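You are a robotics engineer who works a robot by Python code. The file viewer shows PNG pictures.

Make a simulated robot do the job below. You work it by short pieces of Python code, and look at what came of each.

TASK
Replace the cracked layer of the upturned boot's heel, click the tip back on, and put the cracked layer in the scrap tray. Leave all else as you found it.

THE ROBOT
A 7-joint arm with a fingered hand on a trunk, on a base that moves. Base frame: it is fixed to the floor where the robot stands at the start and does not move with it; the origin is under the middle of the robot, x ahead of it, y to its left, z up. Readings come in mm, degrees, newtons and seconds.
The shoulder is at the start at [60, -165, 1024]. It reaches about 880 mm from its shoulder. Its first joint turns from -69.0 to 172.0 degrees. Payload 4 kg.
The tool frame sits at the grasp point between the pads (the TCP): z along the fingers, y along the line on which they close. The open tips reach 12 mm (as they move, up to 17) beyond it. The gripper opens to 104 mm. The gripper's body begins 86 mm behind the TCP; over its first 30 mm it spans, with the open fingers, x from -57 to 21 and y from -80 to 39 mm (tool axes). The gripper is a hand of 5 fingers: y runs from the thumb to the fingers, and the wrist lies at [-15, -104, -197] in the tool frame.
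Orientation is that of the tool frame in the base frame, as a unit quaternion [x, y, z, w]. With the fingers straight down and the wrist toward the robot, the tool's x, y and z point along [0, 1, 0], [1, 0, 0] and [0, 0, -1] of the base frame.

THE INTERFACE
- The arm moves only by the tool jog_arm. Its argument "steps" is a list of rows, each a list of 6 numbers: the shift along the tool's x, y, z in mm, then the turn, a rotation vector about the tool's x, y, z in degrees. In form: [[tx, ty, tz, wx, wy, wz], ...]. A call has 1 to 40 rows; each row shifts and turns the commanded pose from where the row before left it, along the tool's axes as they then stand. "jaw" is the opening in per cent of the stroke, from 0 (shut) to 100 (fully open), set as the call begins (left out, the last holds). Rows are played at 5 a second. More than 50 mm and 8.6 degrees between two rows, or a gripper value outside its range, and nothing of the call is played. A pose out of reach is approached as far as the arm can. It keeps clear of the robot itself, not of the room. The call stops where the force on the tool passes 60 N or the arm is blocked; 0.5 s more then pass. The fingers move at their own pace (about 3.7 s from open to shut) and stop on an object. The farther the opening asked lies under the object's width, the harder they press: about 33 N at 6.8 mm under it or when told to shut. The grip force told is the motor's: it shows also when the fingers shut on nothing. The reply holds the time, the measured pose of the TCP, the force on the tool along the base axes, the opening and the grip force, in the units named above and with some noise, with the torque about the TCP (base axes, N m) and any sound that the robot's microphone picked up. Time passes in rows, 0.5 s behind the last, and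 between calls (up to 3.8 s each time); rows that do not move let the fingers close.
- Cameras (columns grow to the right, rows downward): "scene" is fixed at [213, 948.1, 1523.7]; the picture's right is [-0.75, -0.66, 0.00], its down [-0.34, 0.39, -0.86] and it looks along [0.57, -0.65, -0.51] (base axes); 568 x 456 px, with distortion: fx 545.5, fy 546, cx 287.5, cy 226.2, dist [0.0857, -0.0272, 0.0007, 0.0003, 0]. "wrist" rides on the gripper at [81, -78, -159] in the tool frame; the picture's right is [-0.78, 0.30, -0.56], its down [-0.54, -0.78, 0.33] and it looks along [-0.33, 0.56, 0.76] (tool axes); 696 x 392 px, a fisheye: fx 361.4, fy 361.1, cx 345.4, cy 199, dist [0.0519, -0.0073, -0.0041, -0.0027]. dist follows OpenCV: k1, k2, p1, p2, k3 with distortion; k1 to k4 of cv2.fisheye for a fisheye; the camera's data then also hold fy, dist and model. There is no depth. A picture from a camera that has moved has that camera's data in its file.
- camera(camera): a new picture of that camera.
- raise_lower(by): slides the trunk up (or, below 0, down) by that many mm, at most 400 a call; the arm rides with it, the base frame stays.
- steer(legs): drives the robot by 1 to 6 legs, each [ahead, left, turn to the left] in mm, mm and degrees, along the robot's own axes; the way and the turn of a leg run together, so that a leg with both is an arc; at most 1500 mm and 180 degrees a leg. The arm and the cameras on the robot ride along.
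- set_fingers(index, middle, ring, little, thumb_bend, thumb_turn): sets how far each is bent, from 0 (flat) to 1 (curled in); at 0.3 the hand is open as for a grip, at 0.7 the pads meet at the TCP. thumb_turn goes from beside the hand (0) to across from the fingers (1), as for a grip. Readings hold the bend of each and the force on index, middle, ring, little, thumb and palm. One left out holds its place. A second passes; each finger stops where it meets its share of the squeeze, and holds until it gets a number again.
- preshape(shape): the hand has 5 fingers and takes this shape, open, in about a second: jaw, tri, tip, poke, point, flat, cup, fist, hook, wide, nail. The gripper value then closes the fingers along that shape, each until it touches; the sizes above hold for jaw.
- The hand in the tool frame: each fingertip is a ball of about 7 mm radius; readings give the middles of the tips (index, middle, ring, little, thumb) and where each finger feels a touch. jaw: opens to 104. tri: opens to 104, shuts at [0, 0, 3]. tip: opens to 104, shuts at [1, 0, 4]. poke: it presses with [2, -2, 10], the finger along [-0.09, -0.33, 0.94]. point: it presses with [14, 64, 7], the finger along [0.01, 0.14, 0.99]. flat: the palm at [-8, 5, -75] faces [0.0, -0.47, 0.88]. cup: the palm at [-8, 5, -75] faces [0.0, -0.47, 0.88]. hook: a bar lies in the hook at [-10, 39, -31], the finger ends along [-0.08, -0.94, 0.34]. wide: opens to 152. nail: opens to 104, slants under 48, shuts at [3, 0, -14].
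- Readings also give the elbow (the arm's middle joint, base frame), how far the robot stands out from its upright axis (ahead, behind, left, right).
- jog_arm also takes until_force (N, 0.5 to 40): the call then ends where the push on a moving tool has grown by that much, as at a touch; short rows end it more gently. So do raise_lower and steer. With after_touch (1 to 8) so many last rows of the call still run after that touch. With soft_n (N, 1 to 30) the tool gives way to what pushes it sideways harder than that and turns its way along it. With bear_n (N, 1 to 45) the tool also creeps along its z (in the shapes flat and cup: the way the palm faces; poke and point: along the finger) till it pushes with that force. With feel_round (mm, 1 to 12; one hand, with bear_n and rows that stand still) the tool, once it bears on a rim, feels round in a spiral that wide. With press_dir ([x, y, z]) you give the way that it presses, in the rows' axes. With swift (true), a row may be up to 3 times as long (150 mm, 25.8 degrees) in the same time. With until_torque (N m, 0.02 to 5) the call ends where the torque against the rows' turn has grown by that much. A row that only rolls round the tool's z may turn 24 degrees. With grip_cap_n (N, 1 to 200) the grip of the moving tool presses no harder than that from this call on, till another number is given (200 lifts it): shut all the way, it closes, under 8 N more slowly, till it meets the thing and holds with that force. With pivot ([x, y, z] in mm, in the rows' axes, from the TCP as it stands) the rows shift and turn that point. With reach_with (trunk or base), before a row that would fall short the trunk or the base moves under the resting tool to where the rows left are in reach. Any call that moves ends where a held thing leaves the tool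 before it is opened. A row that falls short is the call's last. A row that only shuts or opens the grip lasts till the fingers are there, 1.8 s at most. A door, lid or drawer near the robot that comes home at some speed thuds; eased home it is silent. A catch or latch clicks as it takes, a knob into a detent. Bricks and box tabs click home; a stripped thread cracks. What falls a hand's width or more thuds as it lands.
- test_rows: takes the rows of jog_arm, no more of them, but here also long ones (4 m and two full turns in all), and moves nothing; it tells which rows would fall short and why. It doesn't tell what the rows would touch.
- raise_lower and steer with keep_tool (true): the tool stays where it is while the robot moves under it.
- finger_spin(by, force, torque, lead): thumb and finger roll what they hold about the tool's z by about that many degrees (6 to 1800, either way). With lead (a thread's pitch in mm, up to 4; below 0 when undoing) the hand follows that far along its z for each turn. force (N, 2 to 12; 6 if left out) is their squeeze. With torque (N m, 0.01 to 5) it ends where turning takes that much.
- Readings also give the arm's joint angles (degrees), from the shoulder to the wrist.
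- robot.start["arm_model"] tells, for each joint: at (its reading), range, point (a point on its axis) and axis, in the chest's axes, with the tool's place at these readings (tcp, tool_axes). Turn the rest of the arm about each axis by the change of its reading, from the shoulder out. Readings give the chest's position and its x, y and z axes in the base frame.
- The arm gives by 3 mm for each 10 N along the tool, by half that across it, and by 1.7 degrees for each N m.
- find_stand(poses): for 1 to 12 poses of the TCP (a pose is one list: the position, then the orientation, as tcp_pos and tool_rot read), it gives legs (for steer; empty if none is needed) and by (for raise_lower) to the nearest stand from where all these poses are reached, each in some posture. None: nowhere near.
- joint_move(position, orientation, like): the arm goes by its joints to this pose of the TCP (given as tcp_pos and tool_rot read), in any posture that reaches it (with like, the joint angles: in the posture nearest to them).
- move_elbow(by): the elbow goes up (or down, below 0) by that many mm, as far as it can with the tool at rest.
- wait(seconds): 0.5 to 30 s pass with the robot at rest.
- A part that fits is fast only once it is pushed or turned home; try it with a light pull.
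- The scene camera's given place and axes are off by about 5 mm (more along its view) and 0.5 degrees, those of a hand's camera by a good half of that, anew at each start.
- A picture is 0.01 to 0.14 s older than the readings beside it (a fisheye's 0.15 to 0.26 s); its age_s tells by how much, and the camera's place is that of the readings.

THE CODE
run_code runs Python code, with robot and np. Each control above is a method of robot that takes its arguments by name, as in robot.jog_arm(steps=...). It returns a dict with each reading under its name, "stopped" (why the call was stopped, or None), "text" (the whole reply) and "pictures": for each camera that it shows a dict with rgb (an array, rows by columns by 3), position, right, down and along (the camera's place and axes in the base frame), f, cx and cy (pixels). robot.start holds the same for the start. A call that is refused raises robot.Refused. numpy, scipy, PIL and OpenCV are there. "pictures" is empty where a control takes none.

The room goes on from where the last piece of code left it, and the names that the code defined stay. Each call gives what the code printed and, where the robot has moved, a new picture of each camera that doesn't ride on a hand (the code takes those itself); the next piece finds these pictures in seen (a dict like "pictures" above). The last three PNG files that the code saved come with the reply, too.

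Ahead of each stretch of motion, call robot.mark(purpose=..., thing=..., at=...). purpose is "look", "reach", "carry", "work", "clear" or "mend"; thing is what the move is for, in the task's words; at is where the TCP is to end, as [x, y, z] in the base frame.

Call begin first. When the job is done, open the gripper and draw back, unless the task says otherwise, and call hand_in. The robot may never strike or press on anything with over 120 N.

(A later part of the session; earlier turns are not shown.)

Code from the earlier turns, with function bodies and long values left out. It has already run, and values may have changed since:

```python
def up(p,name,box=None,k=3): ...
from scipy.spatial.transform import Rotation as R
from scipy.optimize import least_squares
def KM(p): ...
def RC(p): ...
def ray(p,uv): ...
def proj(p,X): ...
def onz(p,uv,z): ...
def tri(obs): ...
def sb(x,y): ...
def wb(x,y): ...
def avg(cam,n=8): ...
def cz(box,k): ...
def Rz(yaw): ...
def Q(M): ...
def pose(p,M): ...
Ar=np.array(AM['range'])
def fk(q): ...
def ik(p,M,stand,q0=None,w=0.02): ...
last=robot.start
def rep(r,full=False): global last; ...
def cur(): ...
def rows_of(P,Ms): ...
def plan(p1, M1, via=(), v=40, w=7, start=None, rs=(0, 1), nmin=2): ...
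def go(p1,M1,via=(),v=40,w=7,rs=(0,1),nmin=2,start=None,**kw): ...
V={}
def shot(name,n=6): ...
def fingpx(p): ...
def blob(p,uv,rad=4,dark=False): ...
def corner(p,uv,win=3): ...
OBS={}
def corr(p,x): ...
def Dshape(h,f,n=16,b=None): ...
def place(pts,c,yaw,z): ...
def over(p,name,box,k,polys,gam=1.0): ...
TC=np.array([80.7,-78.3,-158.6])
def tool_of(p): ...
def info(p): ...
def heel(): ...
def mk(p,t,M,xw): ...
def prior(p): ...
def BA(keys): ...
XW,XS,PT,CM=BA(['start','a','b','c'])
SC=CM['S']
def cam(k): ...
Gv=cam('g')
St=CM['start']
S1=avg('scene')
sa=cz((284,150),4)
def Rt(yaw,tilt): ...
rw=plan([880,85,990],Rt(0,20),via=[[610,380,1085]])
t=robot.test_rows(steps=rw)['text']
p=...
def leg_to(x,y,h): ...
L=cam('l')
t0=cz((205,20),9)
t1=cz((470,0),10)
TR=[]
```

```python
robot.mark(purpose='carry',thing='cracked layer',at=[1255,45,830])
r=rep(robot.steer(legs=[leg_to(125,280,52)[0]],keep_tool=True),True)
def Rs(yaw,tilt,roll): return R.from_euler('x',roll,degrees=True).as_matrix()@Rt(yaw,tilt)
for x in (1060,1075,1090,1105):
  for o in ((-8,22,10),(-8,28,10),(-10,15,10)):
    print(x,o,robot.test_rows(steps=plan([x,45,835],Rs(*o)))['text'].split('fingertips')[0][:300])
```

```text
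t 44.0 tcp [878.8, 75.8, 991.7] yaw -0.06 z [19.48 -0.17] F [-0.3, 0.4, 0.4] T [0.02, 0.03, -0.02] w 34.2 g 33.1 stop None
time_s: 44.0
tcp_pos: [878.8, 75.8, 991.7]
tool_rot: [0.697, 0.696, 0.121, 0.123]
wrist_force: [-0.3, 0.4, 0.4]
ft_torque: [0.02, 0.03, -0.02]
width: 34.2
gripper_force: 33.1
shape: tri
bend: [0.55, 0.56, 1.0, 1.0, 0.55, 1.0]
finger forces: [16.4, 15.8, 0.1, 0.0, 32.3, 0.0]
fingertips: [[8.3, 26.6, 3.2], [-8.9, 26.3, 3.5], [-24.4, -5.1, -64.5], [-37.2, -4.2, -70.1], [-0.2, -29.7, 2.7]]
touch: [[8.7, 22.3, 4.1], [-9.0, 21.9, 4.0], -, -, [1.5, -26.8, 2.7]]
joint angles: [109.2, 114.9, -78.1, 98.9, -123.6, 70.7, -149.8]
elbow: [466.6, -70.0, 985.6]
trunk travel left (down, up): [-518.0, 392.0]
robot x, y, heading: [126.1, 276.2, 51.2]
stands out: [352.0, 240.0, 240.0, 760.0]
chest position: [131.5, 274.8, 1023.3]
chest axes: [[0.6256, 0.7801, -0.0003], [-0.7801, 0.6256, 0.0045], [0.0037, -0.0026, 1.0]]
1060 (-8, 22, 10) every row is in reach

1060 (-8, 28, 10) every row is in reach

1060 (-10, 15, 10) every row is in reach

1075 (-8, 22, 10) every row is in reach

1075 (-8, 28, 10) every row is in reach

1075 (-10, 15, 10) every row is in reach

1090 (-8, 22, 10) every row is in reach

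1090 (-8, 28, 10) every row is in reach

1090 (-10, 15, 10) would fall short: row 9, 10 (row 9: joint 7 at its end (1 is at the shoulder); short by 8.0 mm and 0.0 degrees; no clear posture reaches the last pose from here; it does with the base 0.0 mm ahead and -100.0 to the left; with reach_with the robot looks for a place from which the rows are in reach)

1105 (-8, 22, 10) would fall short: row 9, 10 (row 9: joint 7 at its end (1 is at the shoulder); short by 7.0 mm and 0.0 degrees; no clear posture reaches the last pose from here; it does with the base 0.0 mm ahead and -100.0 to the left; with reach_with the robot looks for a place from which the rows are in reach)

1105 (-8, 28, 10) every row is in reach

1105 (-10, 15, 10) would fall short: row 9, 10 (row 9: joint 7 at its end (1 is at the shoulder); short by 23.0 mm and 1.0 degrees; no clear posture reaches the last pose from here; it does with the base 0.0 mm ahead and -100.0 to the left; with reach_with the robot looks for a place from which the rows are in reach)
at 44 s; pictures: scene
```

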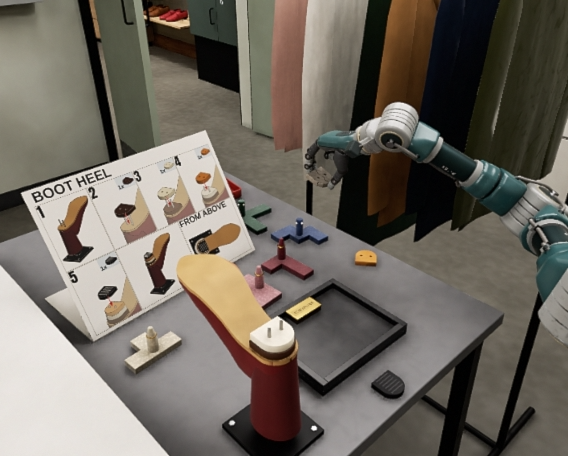

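```python
MS=Rs(-8,22,10)
print('camera at',np.array([1255,45,900])+MS@TC)
r=go([1087,45,900],MS);print(r['joint angles'],r['elbow'],r['stands out'])
if not r['stopped']:
    r=rep(robot.steer(legs=[leg_to(222,278,last['robot x, y, heading'][2])[0]]));print(r['robot x, y, heading'],r['elbow'])
p=shot('m');up(p,'a.png',None,2)
S1=avg('scene');up(S1,'b.png',(368,200,568,456),4)
```

```text
camera at [1135.5   121.35 1033.  ]
t 46.4 tcp [1089.2, 44.2, 899.4] yaw -11.90 z [21.14  6.29] F [0.4, -0.4, -0.3] T [0.02, 0.0, 0.01] w 34.2 g 33.9 stop None
    touch [[9.2, 21.6, 4.0], [-9.5, 21.8, 4.7], None, None, [0.1, -25.7, 3.5]]
    joints allow a turn about the tool's z of [40.0, 0.0]
[101.1, 82.5, -97.7, 29.5, -92.7, 34.6, -167.8] [594.6, 60.5, 1033.7] [452.0, 240.0, 240.0, 951.0]
t 48.1 tcp [1185.8, 46.1, 898.8] yaw -11.90 z [21.14  6.29] F [-0.1, -0.7, 0.2] T [-0.01, 0.01, 0.03] w 33.9 g 33.1 stop None
    touch [[8.8, 21.9, 3.6], [-9.2, 21.8, 3.6], None, None, [-1.8, -25.8, 3.1]]
[223.8, 281.5, 51.3] [691.2, 64.9, 1032.6]
at 48 s; pictures: scene, a.png, b.png
```

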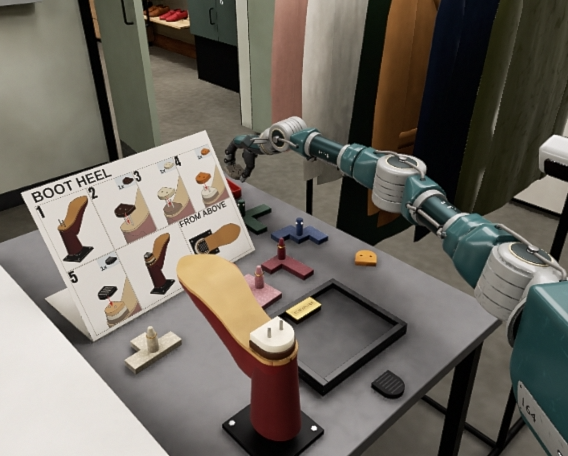

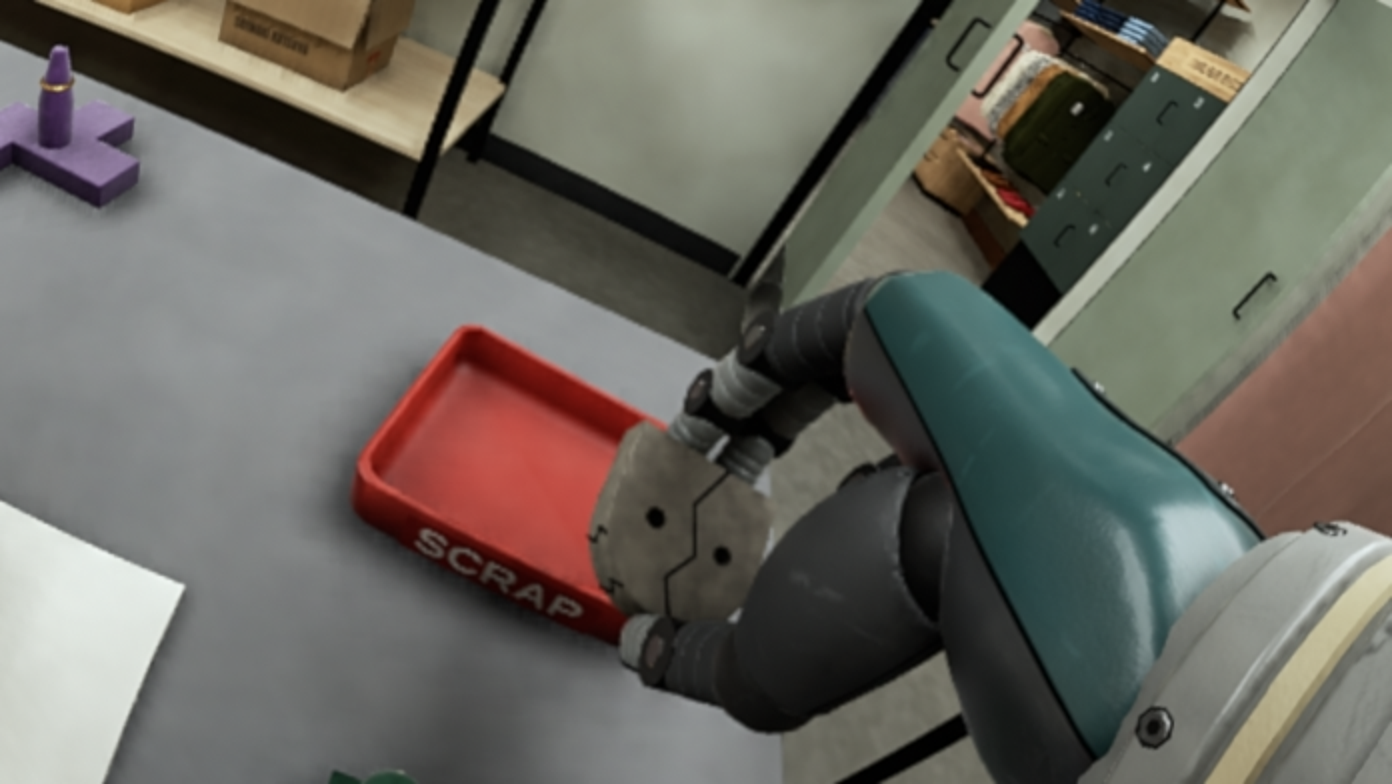

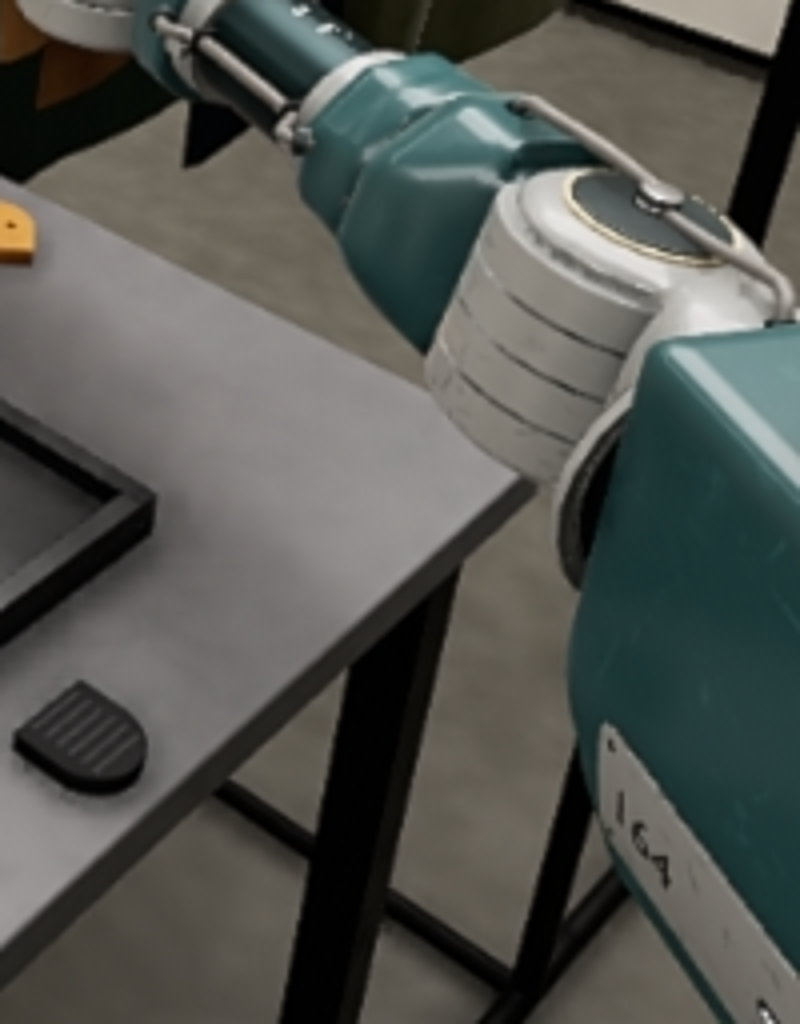

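```python
Mv=cam('m');t2=cz((255,95),10)
for n,o in [('NL',[(St,t0(505,238)),(L,t2(175,305)),(Mv,wb(356,468))]),('FL',[(St,t0(730,92)),(L,t2(420,118)),(Mv,wb(467,322))])]: print(n,*tri(o))
for uv in [(420,517),(560,583),(610,603),(560,367),(660,423),(400,398)]: print(onz(Mv,wb(*uv),828))
print(onz(Mv,wb(450,570),800),onz(Mv,wb(600,642),800),'cardfoot',onz(Mv,wb(186,585),802))
print(proj(SC,[[400,281,800],[360,281,800],[400,281,740]]))
for z in (880,920,960):print(onz(SC,(511,375),z))
```

```text
NL [1230.4   133.85  824.33] [array([ 0.4, -2.1]), array([-1. ,  1.3]), array([2. , 4.2])]
FL [1328.33  113.23  827.56] [array([-0.1, -0.6]), array([-0.2,  0.3]), array([1., 1.])]
[1219.15  109.9   828.  ]
[1209.59   57.54  828.  ]
[1206.95   38.39  828.  ]
[1322.03   68.15  828.  ]
[1309.36   17.25  828.  ]
[1269.62  129.9   828.  ]
[1220.56   92.07  800.  ] [1207.07   30.21  800.  ] cardfoot [1180.45  178.47  802.  ]
[[469.56 406.39]
 [493.73 420.08]
 [463.92 431.15]]
[358.58 255.09 880.  ]
[349.53 298.25 920.  ]
[340.48 341.42 960.  ]
at 48 s; pictures: none, as the robot has not moved
```

```python
robot.mark(purpose='carry',thing='cracked layer',at=[1269,48,828])
x0,y0,h0=last['robot x, y, heading']
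r=rep(robot.steer(legs=[leg_to(x0+83,y0,h0)[0]]));print(r['robot x, y, heading'],r['elbow'])
p=shot('n');up(p,'a.png',None,2)
print(robot.test_rows(steps=plan([1269,48,828],MS,v=14))['text'])
```

```text
t 49.8 tcp [1268.9, 47.7, 899.6] yaw -11.80 z [21.12  6.3 ] F [-0.4, 0.8, -0.5] T [-0.03, 0.0, 0.01] w 33.9 g 33.5 stop None
    touch [[9.3, 21.5, 3.5], [-8.8, 21.8, 3.7], None, None, [0.4, -26.3, 3.4]]
[303.6, 281.3, 51.6] [770.7, 64.2, 1034.7]
every row is in reach
fingertips at the last pose, as now bent (base frame): [[1293.0, 54.0, 835.0], [1291.0, 36.0, 832.0], [1234.0, 19.0, 882.0], [1231.0, 7.0, 885.0], [1240.0, 55.0, 815.0]]
at 50 s; pictures: scene, a.png
```

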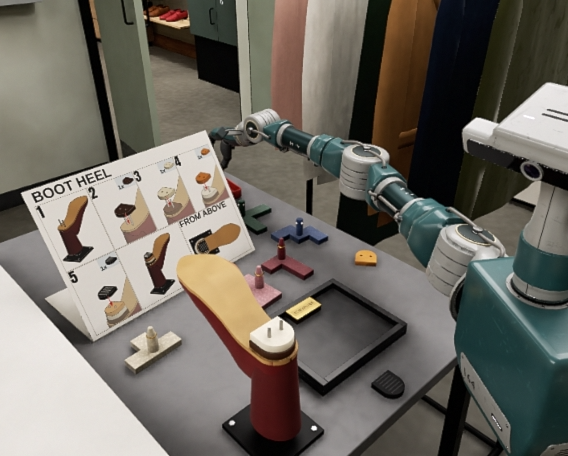

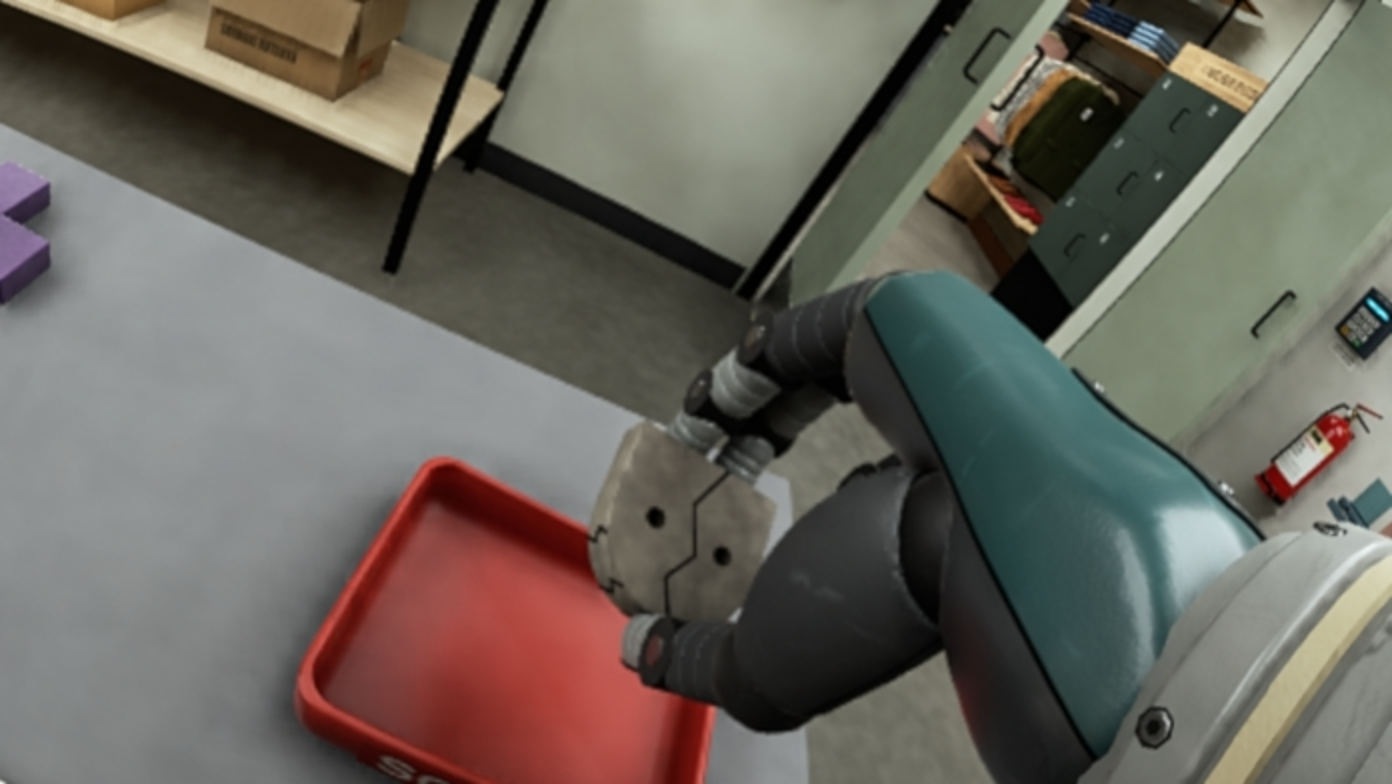

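```python
Nv=cam('n')
print(tri([(Mv,wb(356,468)),(Nv,wb(297,690))]),tri([(Mv,wb(467,322)),(Nv,wb(438,456))]))
for uv in [(480,778),(380,735),(560,518),(705,750),(370,560)]: print(onz(Nv,wb(*uv),828))
r=go([1268,52,860],MS,v=16)
if not r['stopped']:
    r=go([1268,53,828],MS,v=5,until_force=3)
print(r['finger forces'])
p=shot('o');up(p,'a.png',None,2)
```

```text
(array([1231.15,  134.86,  827.08]), [array([1.6, 0.5]), array([-2. , -0.5])]) (array([1336.06,  112.35,  822.43]), [array([1.8, 0.4]), array([-2.2, -0.5])])
[1218.61   78.18  828.  ]
[1224.51  108.18  828.  ]
[1321.22   61.29  828.  ]
[1240.73    3.8   828.  ]
[1279.91  123.47  828.  ]
t 51.9 tcp [1265.5, 53.2, 860.8] yaw -11.80 z [21.12  6.3 ] F [-0.3, -0.2, 0.0] T [0.02, 0.04, -0.01] w 34.6 g 32.7 stop None
    touch [[7.8, 21.3, 4.0], [-9.0, 22.5, 3.4], None, None, [0.6, -25.1, 3.6]]
    joints allow a turn about the tool's z of [40.0, 0.0]
t 54.1 tcp [1267.2, 54.4, 827.7] yaw -11.80 z [21.12  6.3 ] F [-0.5, 0.7, -0.6] T [0.0, 0.0, 0.01] w 34.6 g 32.9 stop None
    touch [[8.8, 21.3, 3.5], [-7.9, 21.4, 3.9], None, None, [-1.0, -25.5, 2.6]]
    joints allow a turn about the tool's z of [0.0, 0.0]
[16.2, 17.3, 0.0, 0.0, 33.4, 0.0]
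at 54 s; pictures: scene, a.png
```

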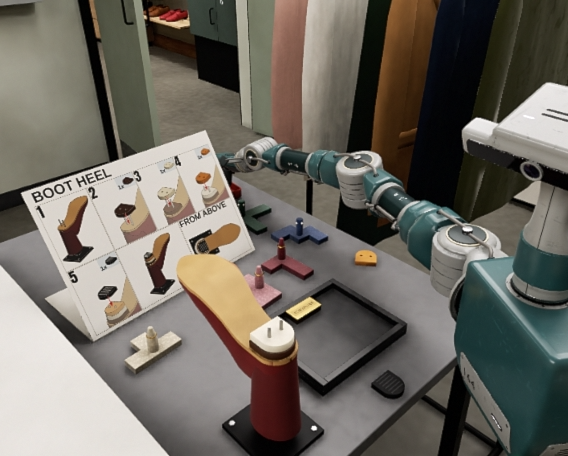

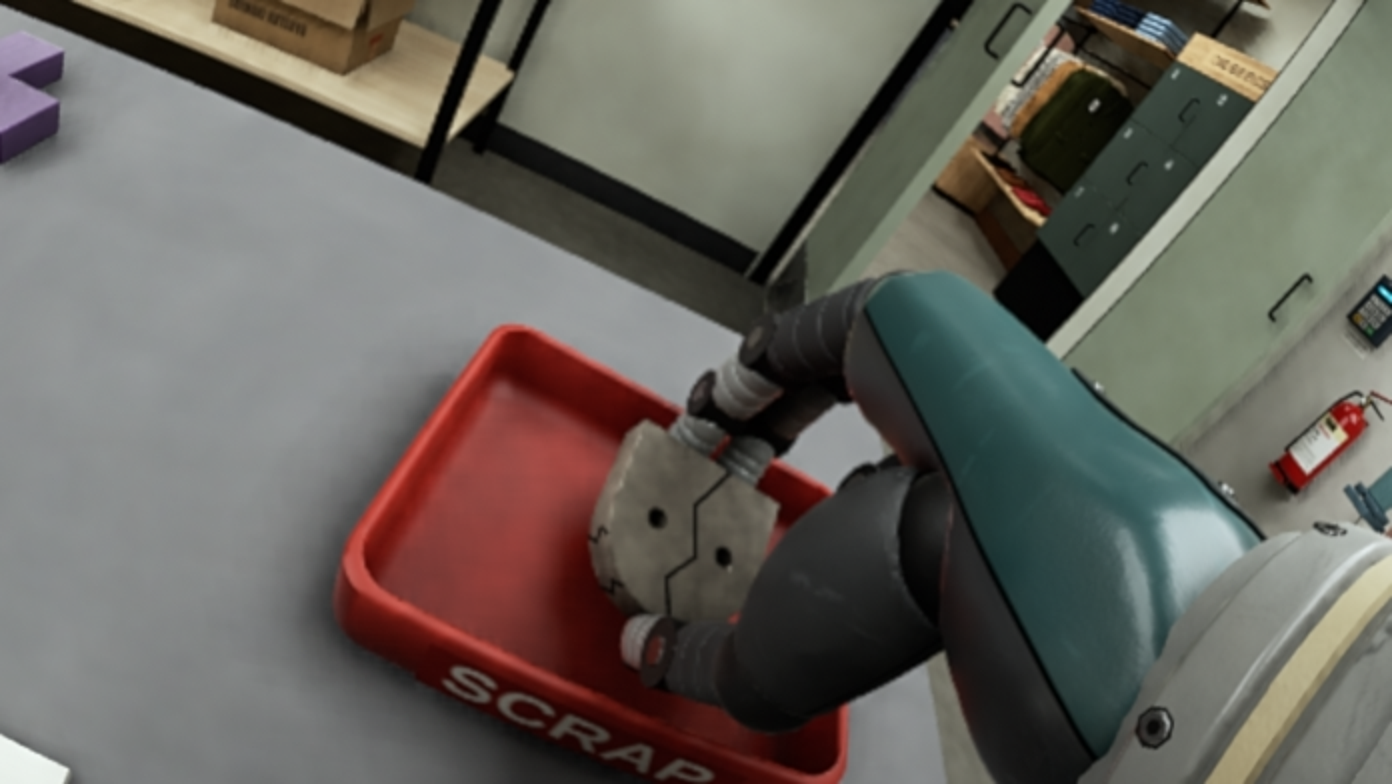

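```python
robot.mark(purpose='clear',thing='cracked layer',at=[1255,45,915])
rw=[[0]*6]*4+plan([1255,45,915],MS,via=[[1268,52,875]],v=22)
r=rep(robot.jog_arm(steps=rw,jaw=54));print(r['finger forces'],r['joint angles'])
p=shot('p');up(p,'a.png',None,2)
```

```text
t 57.8 tcp [1254.6, 45.5, 916.2] yaw -11.87 z [21.66  6.17] F [-0.7, 0.0, -0.1] T [-0.01, 0.0, 0.04] w 56.5 g 0.0 stop None
    joints allow a turn about the tool's z of [50.0, 0.0]
[0.0, 0.1, 0.0, 0.0, 0.0, 0.0] [101.7, 87.4, -92.3, 38.7, -103.1, 37.7, -161.5]
at 58 s; pictures: scene, a.png
```

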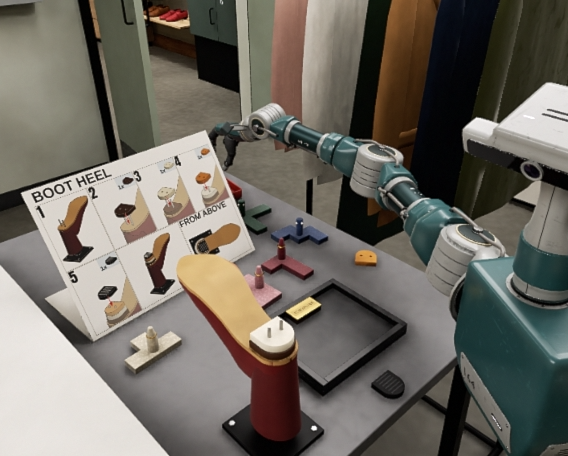

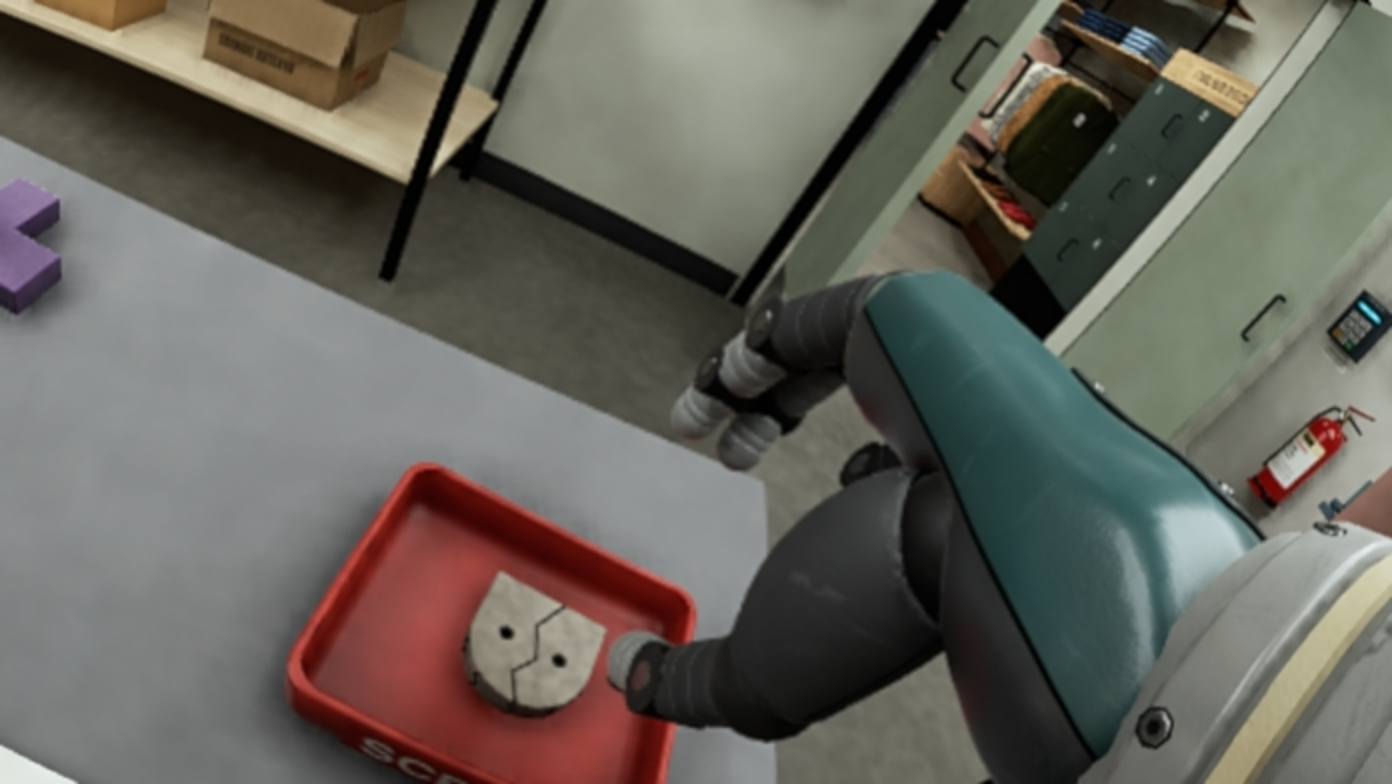

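```python
def ik2(p,M,stand,q0):
    x,y,h,z=stand;Bm=R.from_euler('z',h,degrees=True).as_matrix();o=np.array([x,y,z])
    pl=Bm.T@(np.array(p)-o);Ml=Bm.T@M;mid=Ar.mean(1);half=(Ar[:,1]-Ar[:,0])/2
    def res(q):
        a,b,_=fk(q);return np.r_[a-pl,200*R.from_matrix(b@Ml.T).as_rotvec(),0.3*((q-mid)/half)**5,0.01*(q-q0)]
    s=least_squares(res,np.clip(q0,Ar[:,0]+.1,Ar[:,1]-.1),bounds=(Ar[:,0],Ar[:,1]),max_nfev=30)
    return s.x,np.linalg.norm(s.fun[:6]),fk(s.x)[2]@Bm.T+o
def sim(st,seq,q):
    p0,y0=np.array([900,50,950.]),-10
    for n,p,y in seq:
        worst=0
        for s in np.linspace(0,1,5)[1:]:
            q,e,pts=ik2(p0+(np.array(p)-p0)*s,Rz(y0+(y-y0)*s),st,q);worst=max(worst,e)
        p0,y0=np.array(p,float),y
        print('  ',n,y,q.round(0),round(e,1),round(worst,1),'el',pts[3].round(0),'wr',pts[5].round(0))
q0=np.array([100,70,-85,80,-115,70,-150.])
for st in [(130,280,51,1024),(130,280,51,1174),(170,380,10,1174),(150,350,30,1224)]:
    print(st)
    sim(st,[('spare',(766,40,811),-58),('heelup',(603,529,1070),-185),('heel',(603,529,1018),-185),('park',(521,335,811),-185)],q0)
    sim(st,[('spare',(766,40,811),-238),('heelup',(603,529,1070),-5),('park',(521,335,811),-5)],q0)
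```

```text
(130, 280, 51, 1024)
   spare -58 [  92.  117.  -94.  109. -128.   95.  -80.] 0.0 0.0 el [ 449.  -81. 1019.] wr [ 698.  121. 1008.]
   heelup -185 [-37. 147.  33.  66.  -9. 104.  72.] 0.0 0.0 el [ 549.  257. 1246.] wr [ 708.  535. 1267.]
   heel -185 [-45. 139.  45.  73. -20.  99.  78.] 0.0 0.0 el [ 581.  241. 1205.] wr [ 708.  535. 1215.]
   park -185 [-31.  91.  27. 122. -54.  88.  87.] 0.0 0.0 el [ 572.   25. 1029.] wr [ 626.  341. 1008.]
   spare -238 [ -5. 114. -60.  56.  -1.  90.  38.] 0.0 0.0 el [ 554.   37. 1143.] wr [ 834.  -41. 1008.]
   heelup -5 [-24. 145.  45. 104. -77.  92. -78.] 0.0 0.0 el [ 516.  203. 1281.] wr [ 498.  523. 1267.]
   park -5 [ -45.  112.   39.  144. -106.   98.  -53.] 54.0 54.0 el [ 603.  109. 1110.] wr [ 471.  386. 1019.]
(130, 280, 51, 1174)
   spare -58 [  88.  109. -118.  101. -134.   74.  -62.] 0.0 0.0 el [ 486.  -59. 1168.] wr [ 698.  121. 1008.]
   heelup -185 [ 115.   51. -114.   81.  -37.   94.   84.] 0.0 0.0 el [ 621.  226. 1266.] wr [ 708.  535. 1267.]
   heel -185 [ 109.   52. -112.   83.  -41.   90.   82.] 0.0 0.0 el [ 627.  226. 1240.] wr [ 708.  535. 1215.]
   park -185 [  88.   82. -119.  115.  -63.   67.   74.] 0.0 0.0 el [ 594.   62. 1163.] wr [ 626.  341. 1008.]
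   spare -238 [  60.   92. -109.   46.  -23.   84.   42.] 0.0 0.0 el [ 559.    9. 1166.] wr [ 834.  -41. 1008.]
   heelup -5 [ 126.   48. -117.  118. -101.   99.  -62.] 0.0 0.0 el [ 606.  224. 1310.] wr [ 498.  523. 1267.]
   park -5 [  96.   62. -147.  144. -151.   93.  -27.] 8.6 8.6 el [ 629.  165. 1176.] wr [ 421.  337. 1004.]
(170, 380, 10, 1174)
   spare -58 [  73.   67.  -96.   92. -136.   76.  -72.] 0.0 0.0 el [ 451.  -46. 1127.] wr [ 698.  121. 1008.]
   heelup -185 [ 108.   11. -103.   73.  -34.   97.   76.] 0.0 0.0 el [ 579.  242. 1278.] wr [ 708.  535. 1267.]
   heel -185 [ 105.   11. -106.   75.  -36.   92.   73.] 0.0 0.0 el [ 585.  242. 1257.] wr [ 708.  535. 1215.]
   park -185 [  89.   41. -119.  108.  -61.   71.   68.] 0.0 0.0 el [ 555.   69. 1162.] wr [ 626.  341. 1008.]
   spare -238 [ 72.  35. -79.   2. -71. 106.  34.] 0.3 16.1 el [ 559.  103. 1089.] wr [ 834.  -41. 1008.]
   heelup -5 [ 119.   15. -100.  114. -100.   90.  -67.] 0.0 0.0 el [ 556.  215. 1332.] wr [ 498.  523. 1267.]
   park -5 [  90.   36. -136.  142. -156.   90.  -43.] 0.0 0.0 el [ 565.   90. 1160.] wr [ 416.  329. 1008.]
(150, 350, 30, 1224)
   spare -58 [  69.   84. -106.   93. -135.   66.  -60.] 0.0 0.0 el [ 491.  -31. 1201.] wr [ 698.  121. 1008.]
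   heelup -185 [100.  35. -98.  83. -45.  93.  83.] 0.0 0.0 el [ 618.  227. 1273.] wr [ 708.  535. 1267.]
   heel -185 [  96.   34. -102.   83.  -47.   89.   80.] 0.0 0.0 el [ 620.  229. 1254.] wr [ 708.  535. 1215.]
   park -185 [  76.   61. -113.  108.  -68.   67.   69.] 0.0 0.0 el [ 575.   72. 1175.] wr [ 626.  341. 1008.]
   spare -238 [ 57.  53. -72.   2. -62. 103.  31.] 3.7 8.3 el [ 574.  106. 1110.] wr [ 839.  -43. 1006.]
   heelup -5 [ 111.   33. -105.  121. -108.   97.  -60.] 0.0 0.0 el [ 606.  227. 1326.] wr [ 498.  523. 1267.]
   park -5 [  83.   49. -142.  139. -164.   91.  -33.] 0.0 0.0 el [ 603.  134. 1180.] wr [ 416.  329. 1008.]
at 58 s; pictures: none, as the robot has not moved
```

```python
h1=[onz(c,OBS['hole1'][k],812) for c,k in ((SC,'S'),(St,'start'))];h2=[onz(c,OBS['hole2'][k],812) for c,k in ((SC,'S'),(St,'start'))]
print(h1,h2);SP=(np.mean(h1,0)+np.mean(h2,0))/2;d=h1[1]-h2[1];SY=np.degrees(np.arctan2(d[1],d[0]))+90;print(SP,SY)
robot.mark(purpose='reach',thing='new heel layer',at=[float(SP[0]),float(SP[1]),812])
r=rep(robot.raise_lower(by=150))
r=rep(robot.steer(legs=[leg_to(130,320,last['robot x, y, heading'][2])[0]]));print(r['robot x, y, heading'],r['elbow'])
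rw=plan([SP[0],SP[1],860],Rz(SY-180),via=[[800,50,1000]])
print(len(rw),robot.test_rows(steps=rw)['text'])
```

```text
[array([774.71,  46.94, 812.  ]), array([775.36,  45.82, 812.  ])] [array([755.62,  35.51, 812.  ]), array([757.04,  34.2 , 812.  ])]
[765.68  40.62 812.  ] 122.38476332466044
t 60.0 tcp [1256.6, 45.6, 1065.2] yaw -11.95 z [21.65  6.15] F [0.0, -1.2, -0.2] T [-0.02, 0.01, -0.01] w 56.5 g 0.0 stop None
t 62.2 tcp [1083.3, 83.5, 1063.7] yaw -11.87 z [21.66  6.17] F [0.9, 0.1, -0.4] T [0.02, -0.03, 0.03] w 56.5 g 0.0 stop None
[132.3, 316.2, 51.2] [585.4, 78.3, 1180.2]
15 every row is in reach
fingertips at the last pose, as now bent (base frame): [[792.0, 16.0, 857.0], [776.0, 6.0, 857.0], [740.0, 34.0, 916.0], [729.0, 28.0, 922.0], [746.0, 72.0, 858.0]]
at 62 s; pictures: scene
```

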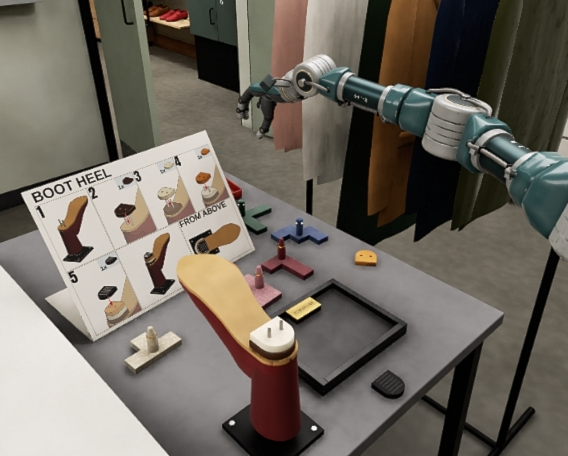

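```python
rw=plan([SP[0],SP[1],850],Rz(SY-180),via=[[800,50,1000]])
r=rep(robot.jog_arm(steps=rw,jaw=60));print(r['joint angles'],r['elbow'],r['fingertips'])
p=shot('q');info(p);up(p,'a.png',None,2)
Qv=cam('q')
over(Qv,'b.png',(240,205,380,345),8,[(place(Dshape(24.3,24),SP,SY,812),'red'),(place(Dshape(24.3,24),SP,SY,800),'blue')])
S1=avg('scene');up(S1,'c.png',(325,200,405,280),12)
```

```text
t 66.2 tcp [765.9, 41.8, 851.6] yaw -57.48 z [0.11 0.03] F [0.9, -0.8, 0.0] T [-0.03, 0.0, 0.0] w 61.0 g 0.1 stop None
    joints allow a turn about the tool's z of [280.0, -70.0]
[102.2, 121.7, -116.4, 104.7, -138.2, 81.8, -77.8] [433.9, -49.9, 1129.2] [[9.2, 37.5, 3.4], [-8.8, 37.5, 3.4], [-25.0, -6.5, -54.9], [-36.7, -8.8, -62.0], [0.0, -38.6, 3.4]]
cam->tcp [766.55  40.86 851.03] yaw -57.57 z [ 0.21 -0.17] | mount [  80.94  -77.65 -157.69]
at 66 s; pictures: scene, a.png, b.png, c.png
```

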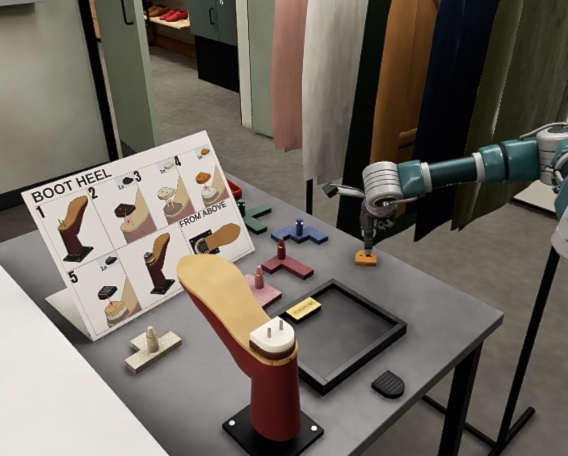

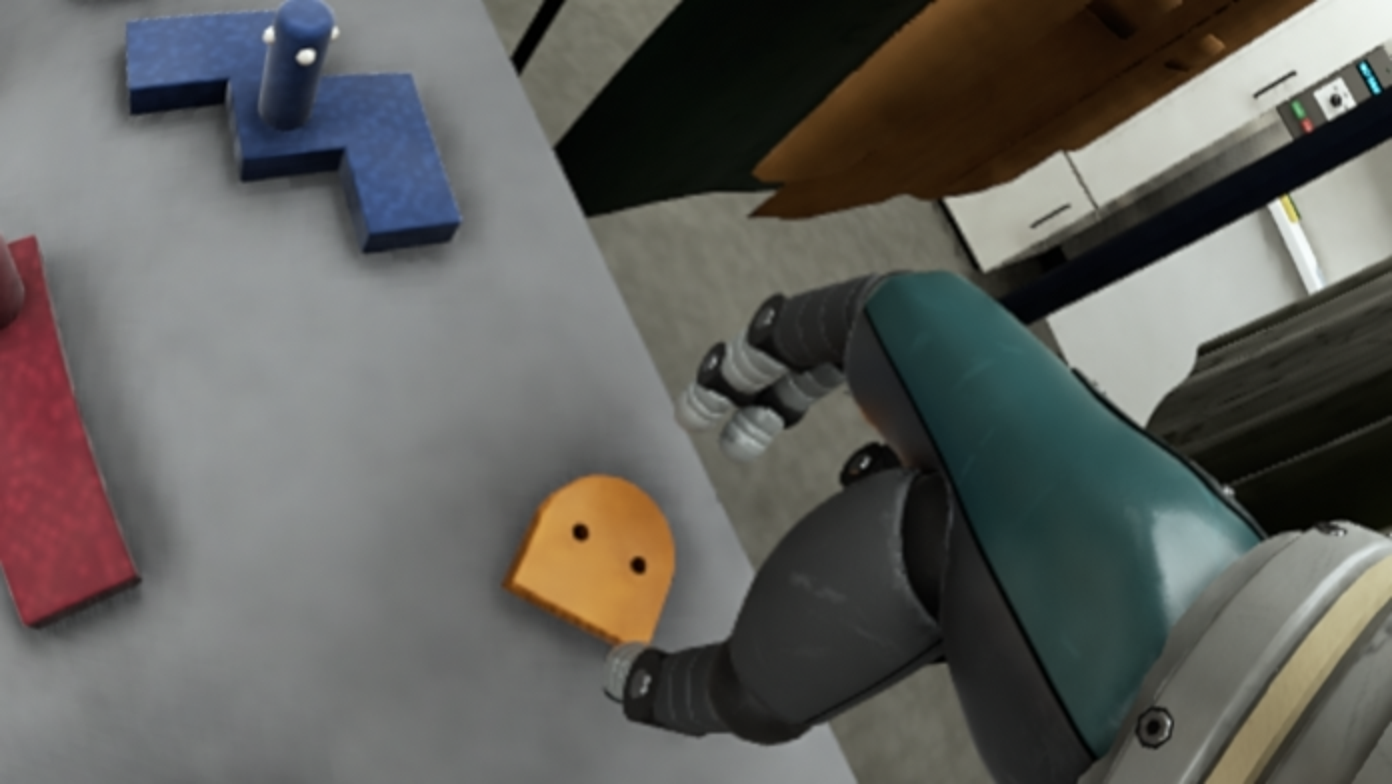

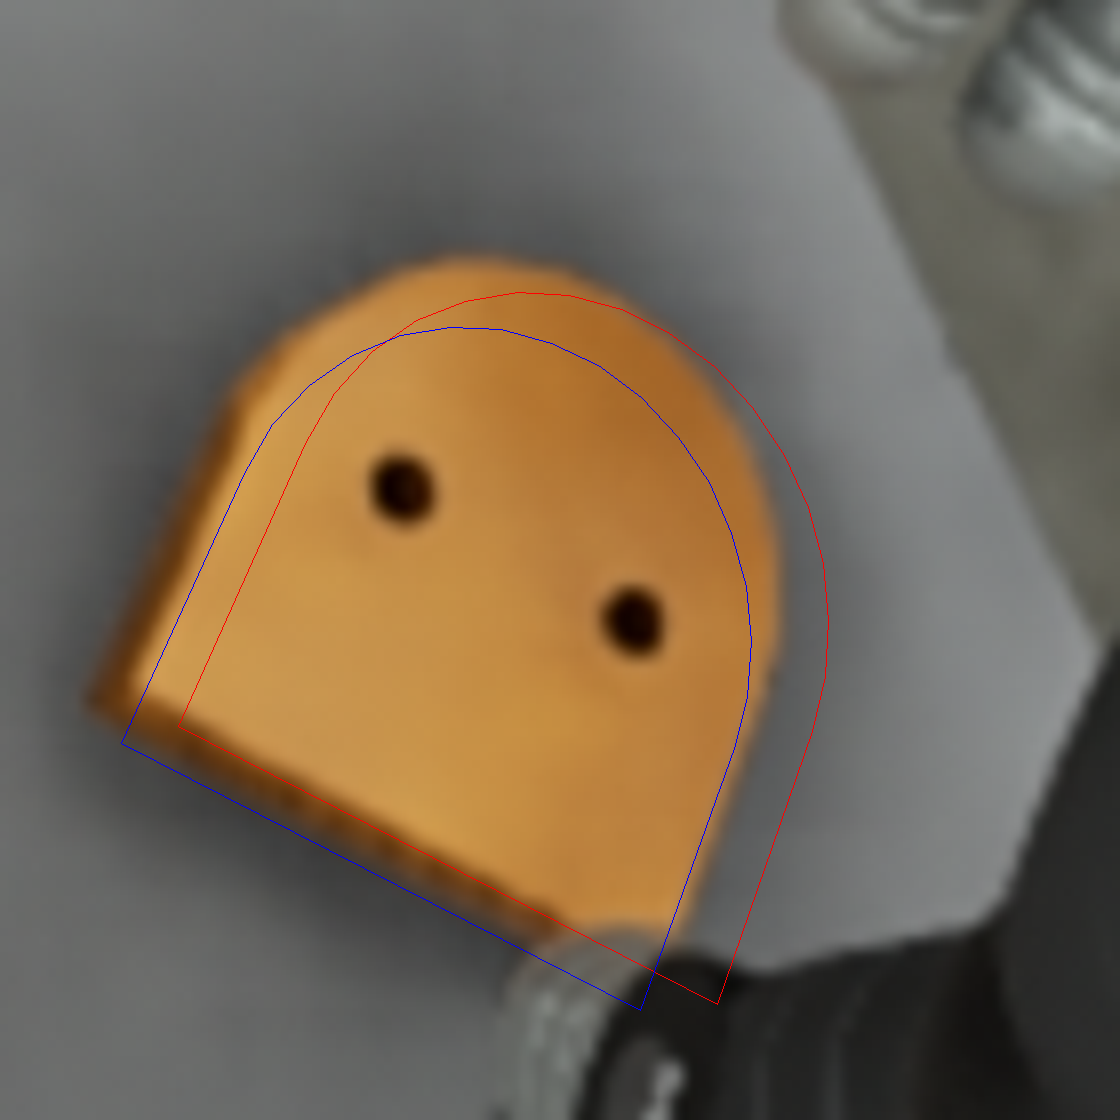

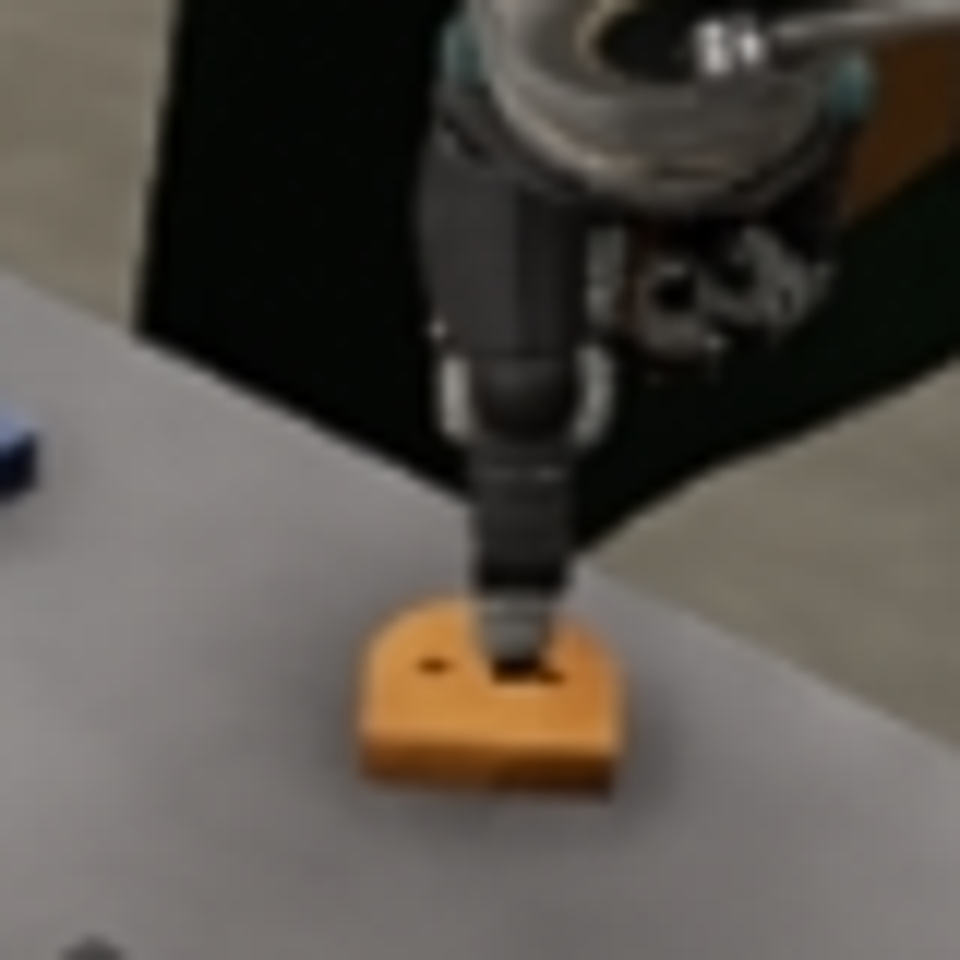

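```python
p=shot('q');Qv=cam('q')
def hole(p,uv,rad=8):
    im=p['rgb'][...,0].astype(float);c=np.array(uv,float);yy,xx=np.mgrid[:im.shape[0],:im.shape[1]]
    for i in range(5):
        d=np.hypot(xx-c[0],yy-c[1]);m=d<=rad;bg=np.median(im[(d>rad-1)&(d<rad+1)]);v=im[m];lo=v.min()
        w=np.clip((bg-0.2*(bg-lo)-v)/(0.4*(bg-lo)),0,1);c=np.array([(xx[m]*w).sum(),(yy[m]*w).sum()])/w.sum()
    return c
u1,u2=hole(p,wb(580,532)),hole(p,wb(638,565));print(u1,u2)
for z in (810,812,814):
    a,b=onz(Qv,u1,z),onz(Qv,u2,z);d=a-b;print(z,(a+b)/2,np.linalg.norm(d),np.degrees(np.arctan2(d[1],d[0]))+90)
gq=cz((240,205),8)
a,b=onz(Qv,gq(131,685),812),onz(Qv,gq(560,912),812);d=a-b;print(a,b,np.degrees(np.arctan2(d[1],d[0]))+90)
# tool-frame camera
TCAM=mk(V['q'],np.zeros(3),np.eye(3),XW)
k1,k2=hole(V['k'],wb(655,514)),hole(V['k'],wb(721,553))
for z in (-3,-2,-1,0): a,b=onz(TCAM,k1,z),onz(TCAM,k2,z);print(z,a,b,np.linalg.norm(a-b))
th=Qv['t']+Qv['Mt']@np.array(last['fingertips'][4]);print((proj(SC,th)-[325,200]+.5)*12)
up(p,'a.png',(240,205,380,345),6)
```

```text
[289.77 265.74] [318.71 282.22]
810 [770.    41.52 810.  ] 22.12615219454008 122.53375594986963
812 [770.23  42.62 812.  ] 21.903510223855598 122.5337559498695
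814 [770.46  43.72 814.  ] 21.680868253171013 122.53375594986954
[777.71  75.45 812.  ] [745.83  55.28 812.  ] 122.32166127148986
-3 [12.78 -0.92 -3.  ] [-9.14 -1.19 -3.  ] 21.9204429085065
-2 [12.33 -0.43 -2.  ] [-9.73 -0.7  -2.  ] 22.06245373021185
-1 [11.88  0.06 -1.  ] [-10.32  -0.21  -1.  ] 22.204464551917226
0 [11.43  0.56  0.  ] [-10.91   0.28   0.  ] 22.346475373622575
[495.12 625.63]
at 66 s; pictures: a.png
```

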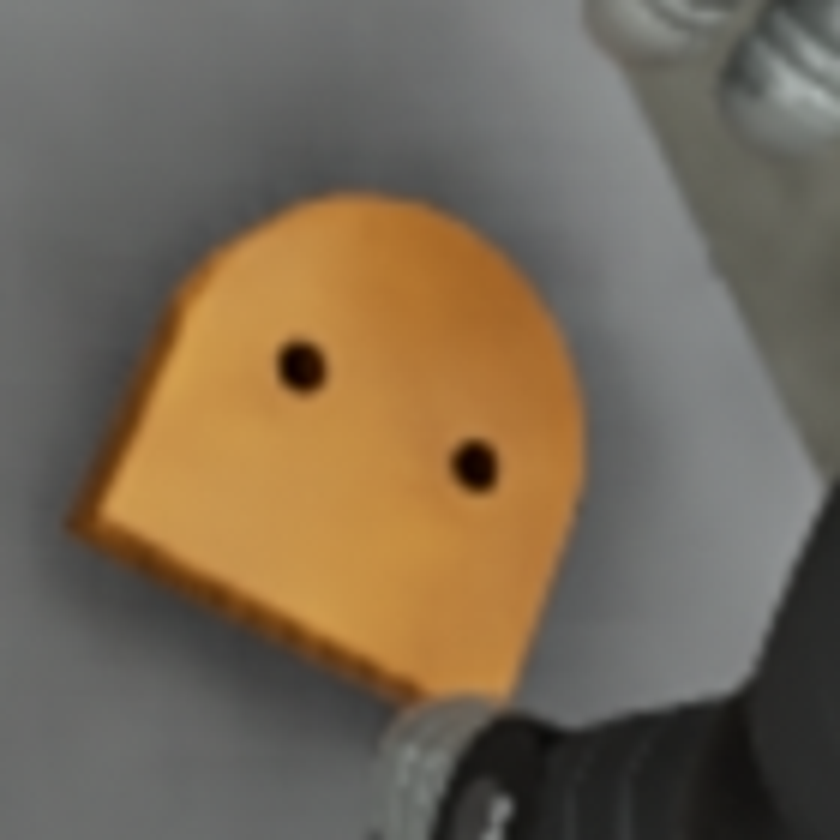

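```python
robot.mark(purpose='reach',thing='new heel layer',at=[770.1,42.1,811.5])
r=go([770.1,42.1,821],Rz(122.45-180),via=[[770,42,838]],v=12,start=prior(V['q']))
dz=last['tcp_pos'][2]-811.3
r=rep(robot.jog_arm(steps=[[0,0,dz/5,0,0,0]]*5+[[0]*6]*2,until_force=2.5));print(r['finger forces'],r['fingertips'])
p=shot('r');info(p);up(p,'a.png',(260,190,410,350),7)
u=proj(TCAM,[[11,0,-1],[-11,0,-1]]);u1,u2=hole(p,u[0],9),hole(p,u[1],9)
for z in (-2,-1,0,1): a,b=onz(TCAM,u1,z),onz(TCAM,u2,z);print(z,a,b,np.linalg.norm(a-b))
```

```text
t 67.5 tcp [769.2, 42.3, 820.7] yaw -57.48 z [0.11 0.03] F [-0.5, 0.0, 0.5] T [-0.01, 0.0, 0.01] w 61.0 g 0.0 stop None
    joints allow a turn about the tool's z of [360.0, -60.0]
t 69.3 tcp [769.4, 42.2, 812.3] yaw -57.48 z [ 0.25 -0.05] F [0.2, 0.1, 0.1] T [0.02, 0.02, 0.0] w 61.0 g 0.2 stop stopped in row 6: the force on the tool changed by as much as was asked; the commanded pose now lies on the row's line, as far along as the tool got
    joints allow a turn about the tool's z of [360.0, -60.0]
    stopped in row 6 the force on the tool changed by as much as was asked; the commanded pose now lies on the row's line, as far along as the tool got
[0.0, 0.2, 0.1, 0.1, 0.1, 0.0] [[9.2, 37.5, 3.4], [-9.2, 39.5, 4.0], [-25.0, -6.5, -54.9], [-36.7, -8.8, -62.0], [0.0, -38.6, 3.4]]
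cam->tcp [769.72  42.54 811.01] yaw -57.67 z [ 0.26 -0.01] | mount [  81.33  -78.1  -157.37]
-2 [10.79 -2.53 -2.  ] [-10.9   -2.33  -2.  ] 21.694658766959652
-1 [10.33 -2.05 -1.  ] [-11.5   -1.85  -1.  ] 21.834302179056404
0 [ 9.88 -1.57  0.  ] [-12.1   -1.36   0.  ] 21.973945591153143
1 [ 9.42 -1.09  1.  ] [-12.69  -0.88   1.  ] 22.11358900324988
at 69 s; pictures: scene, a.png
```

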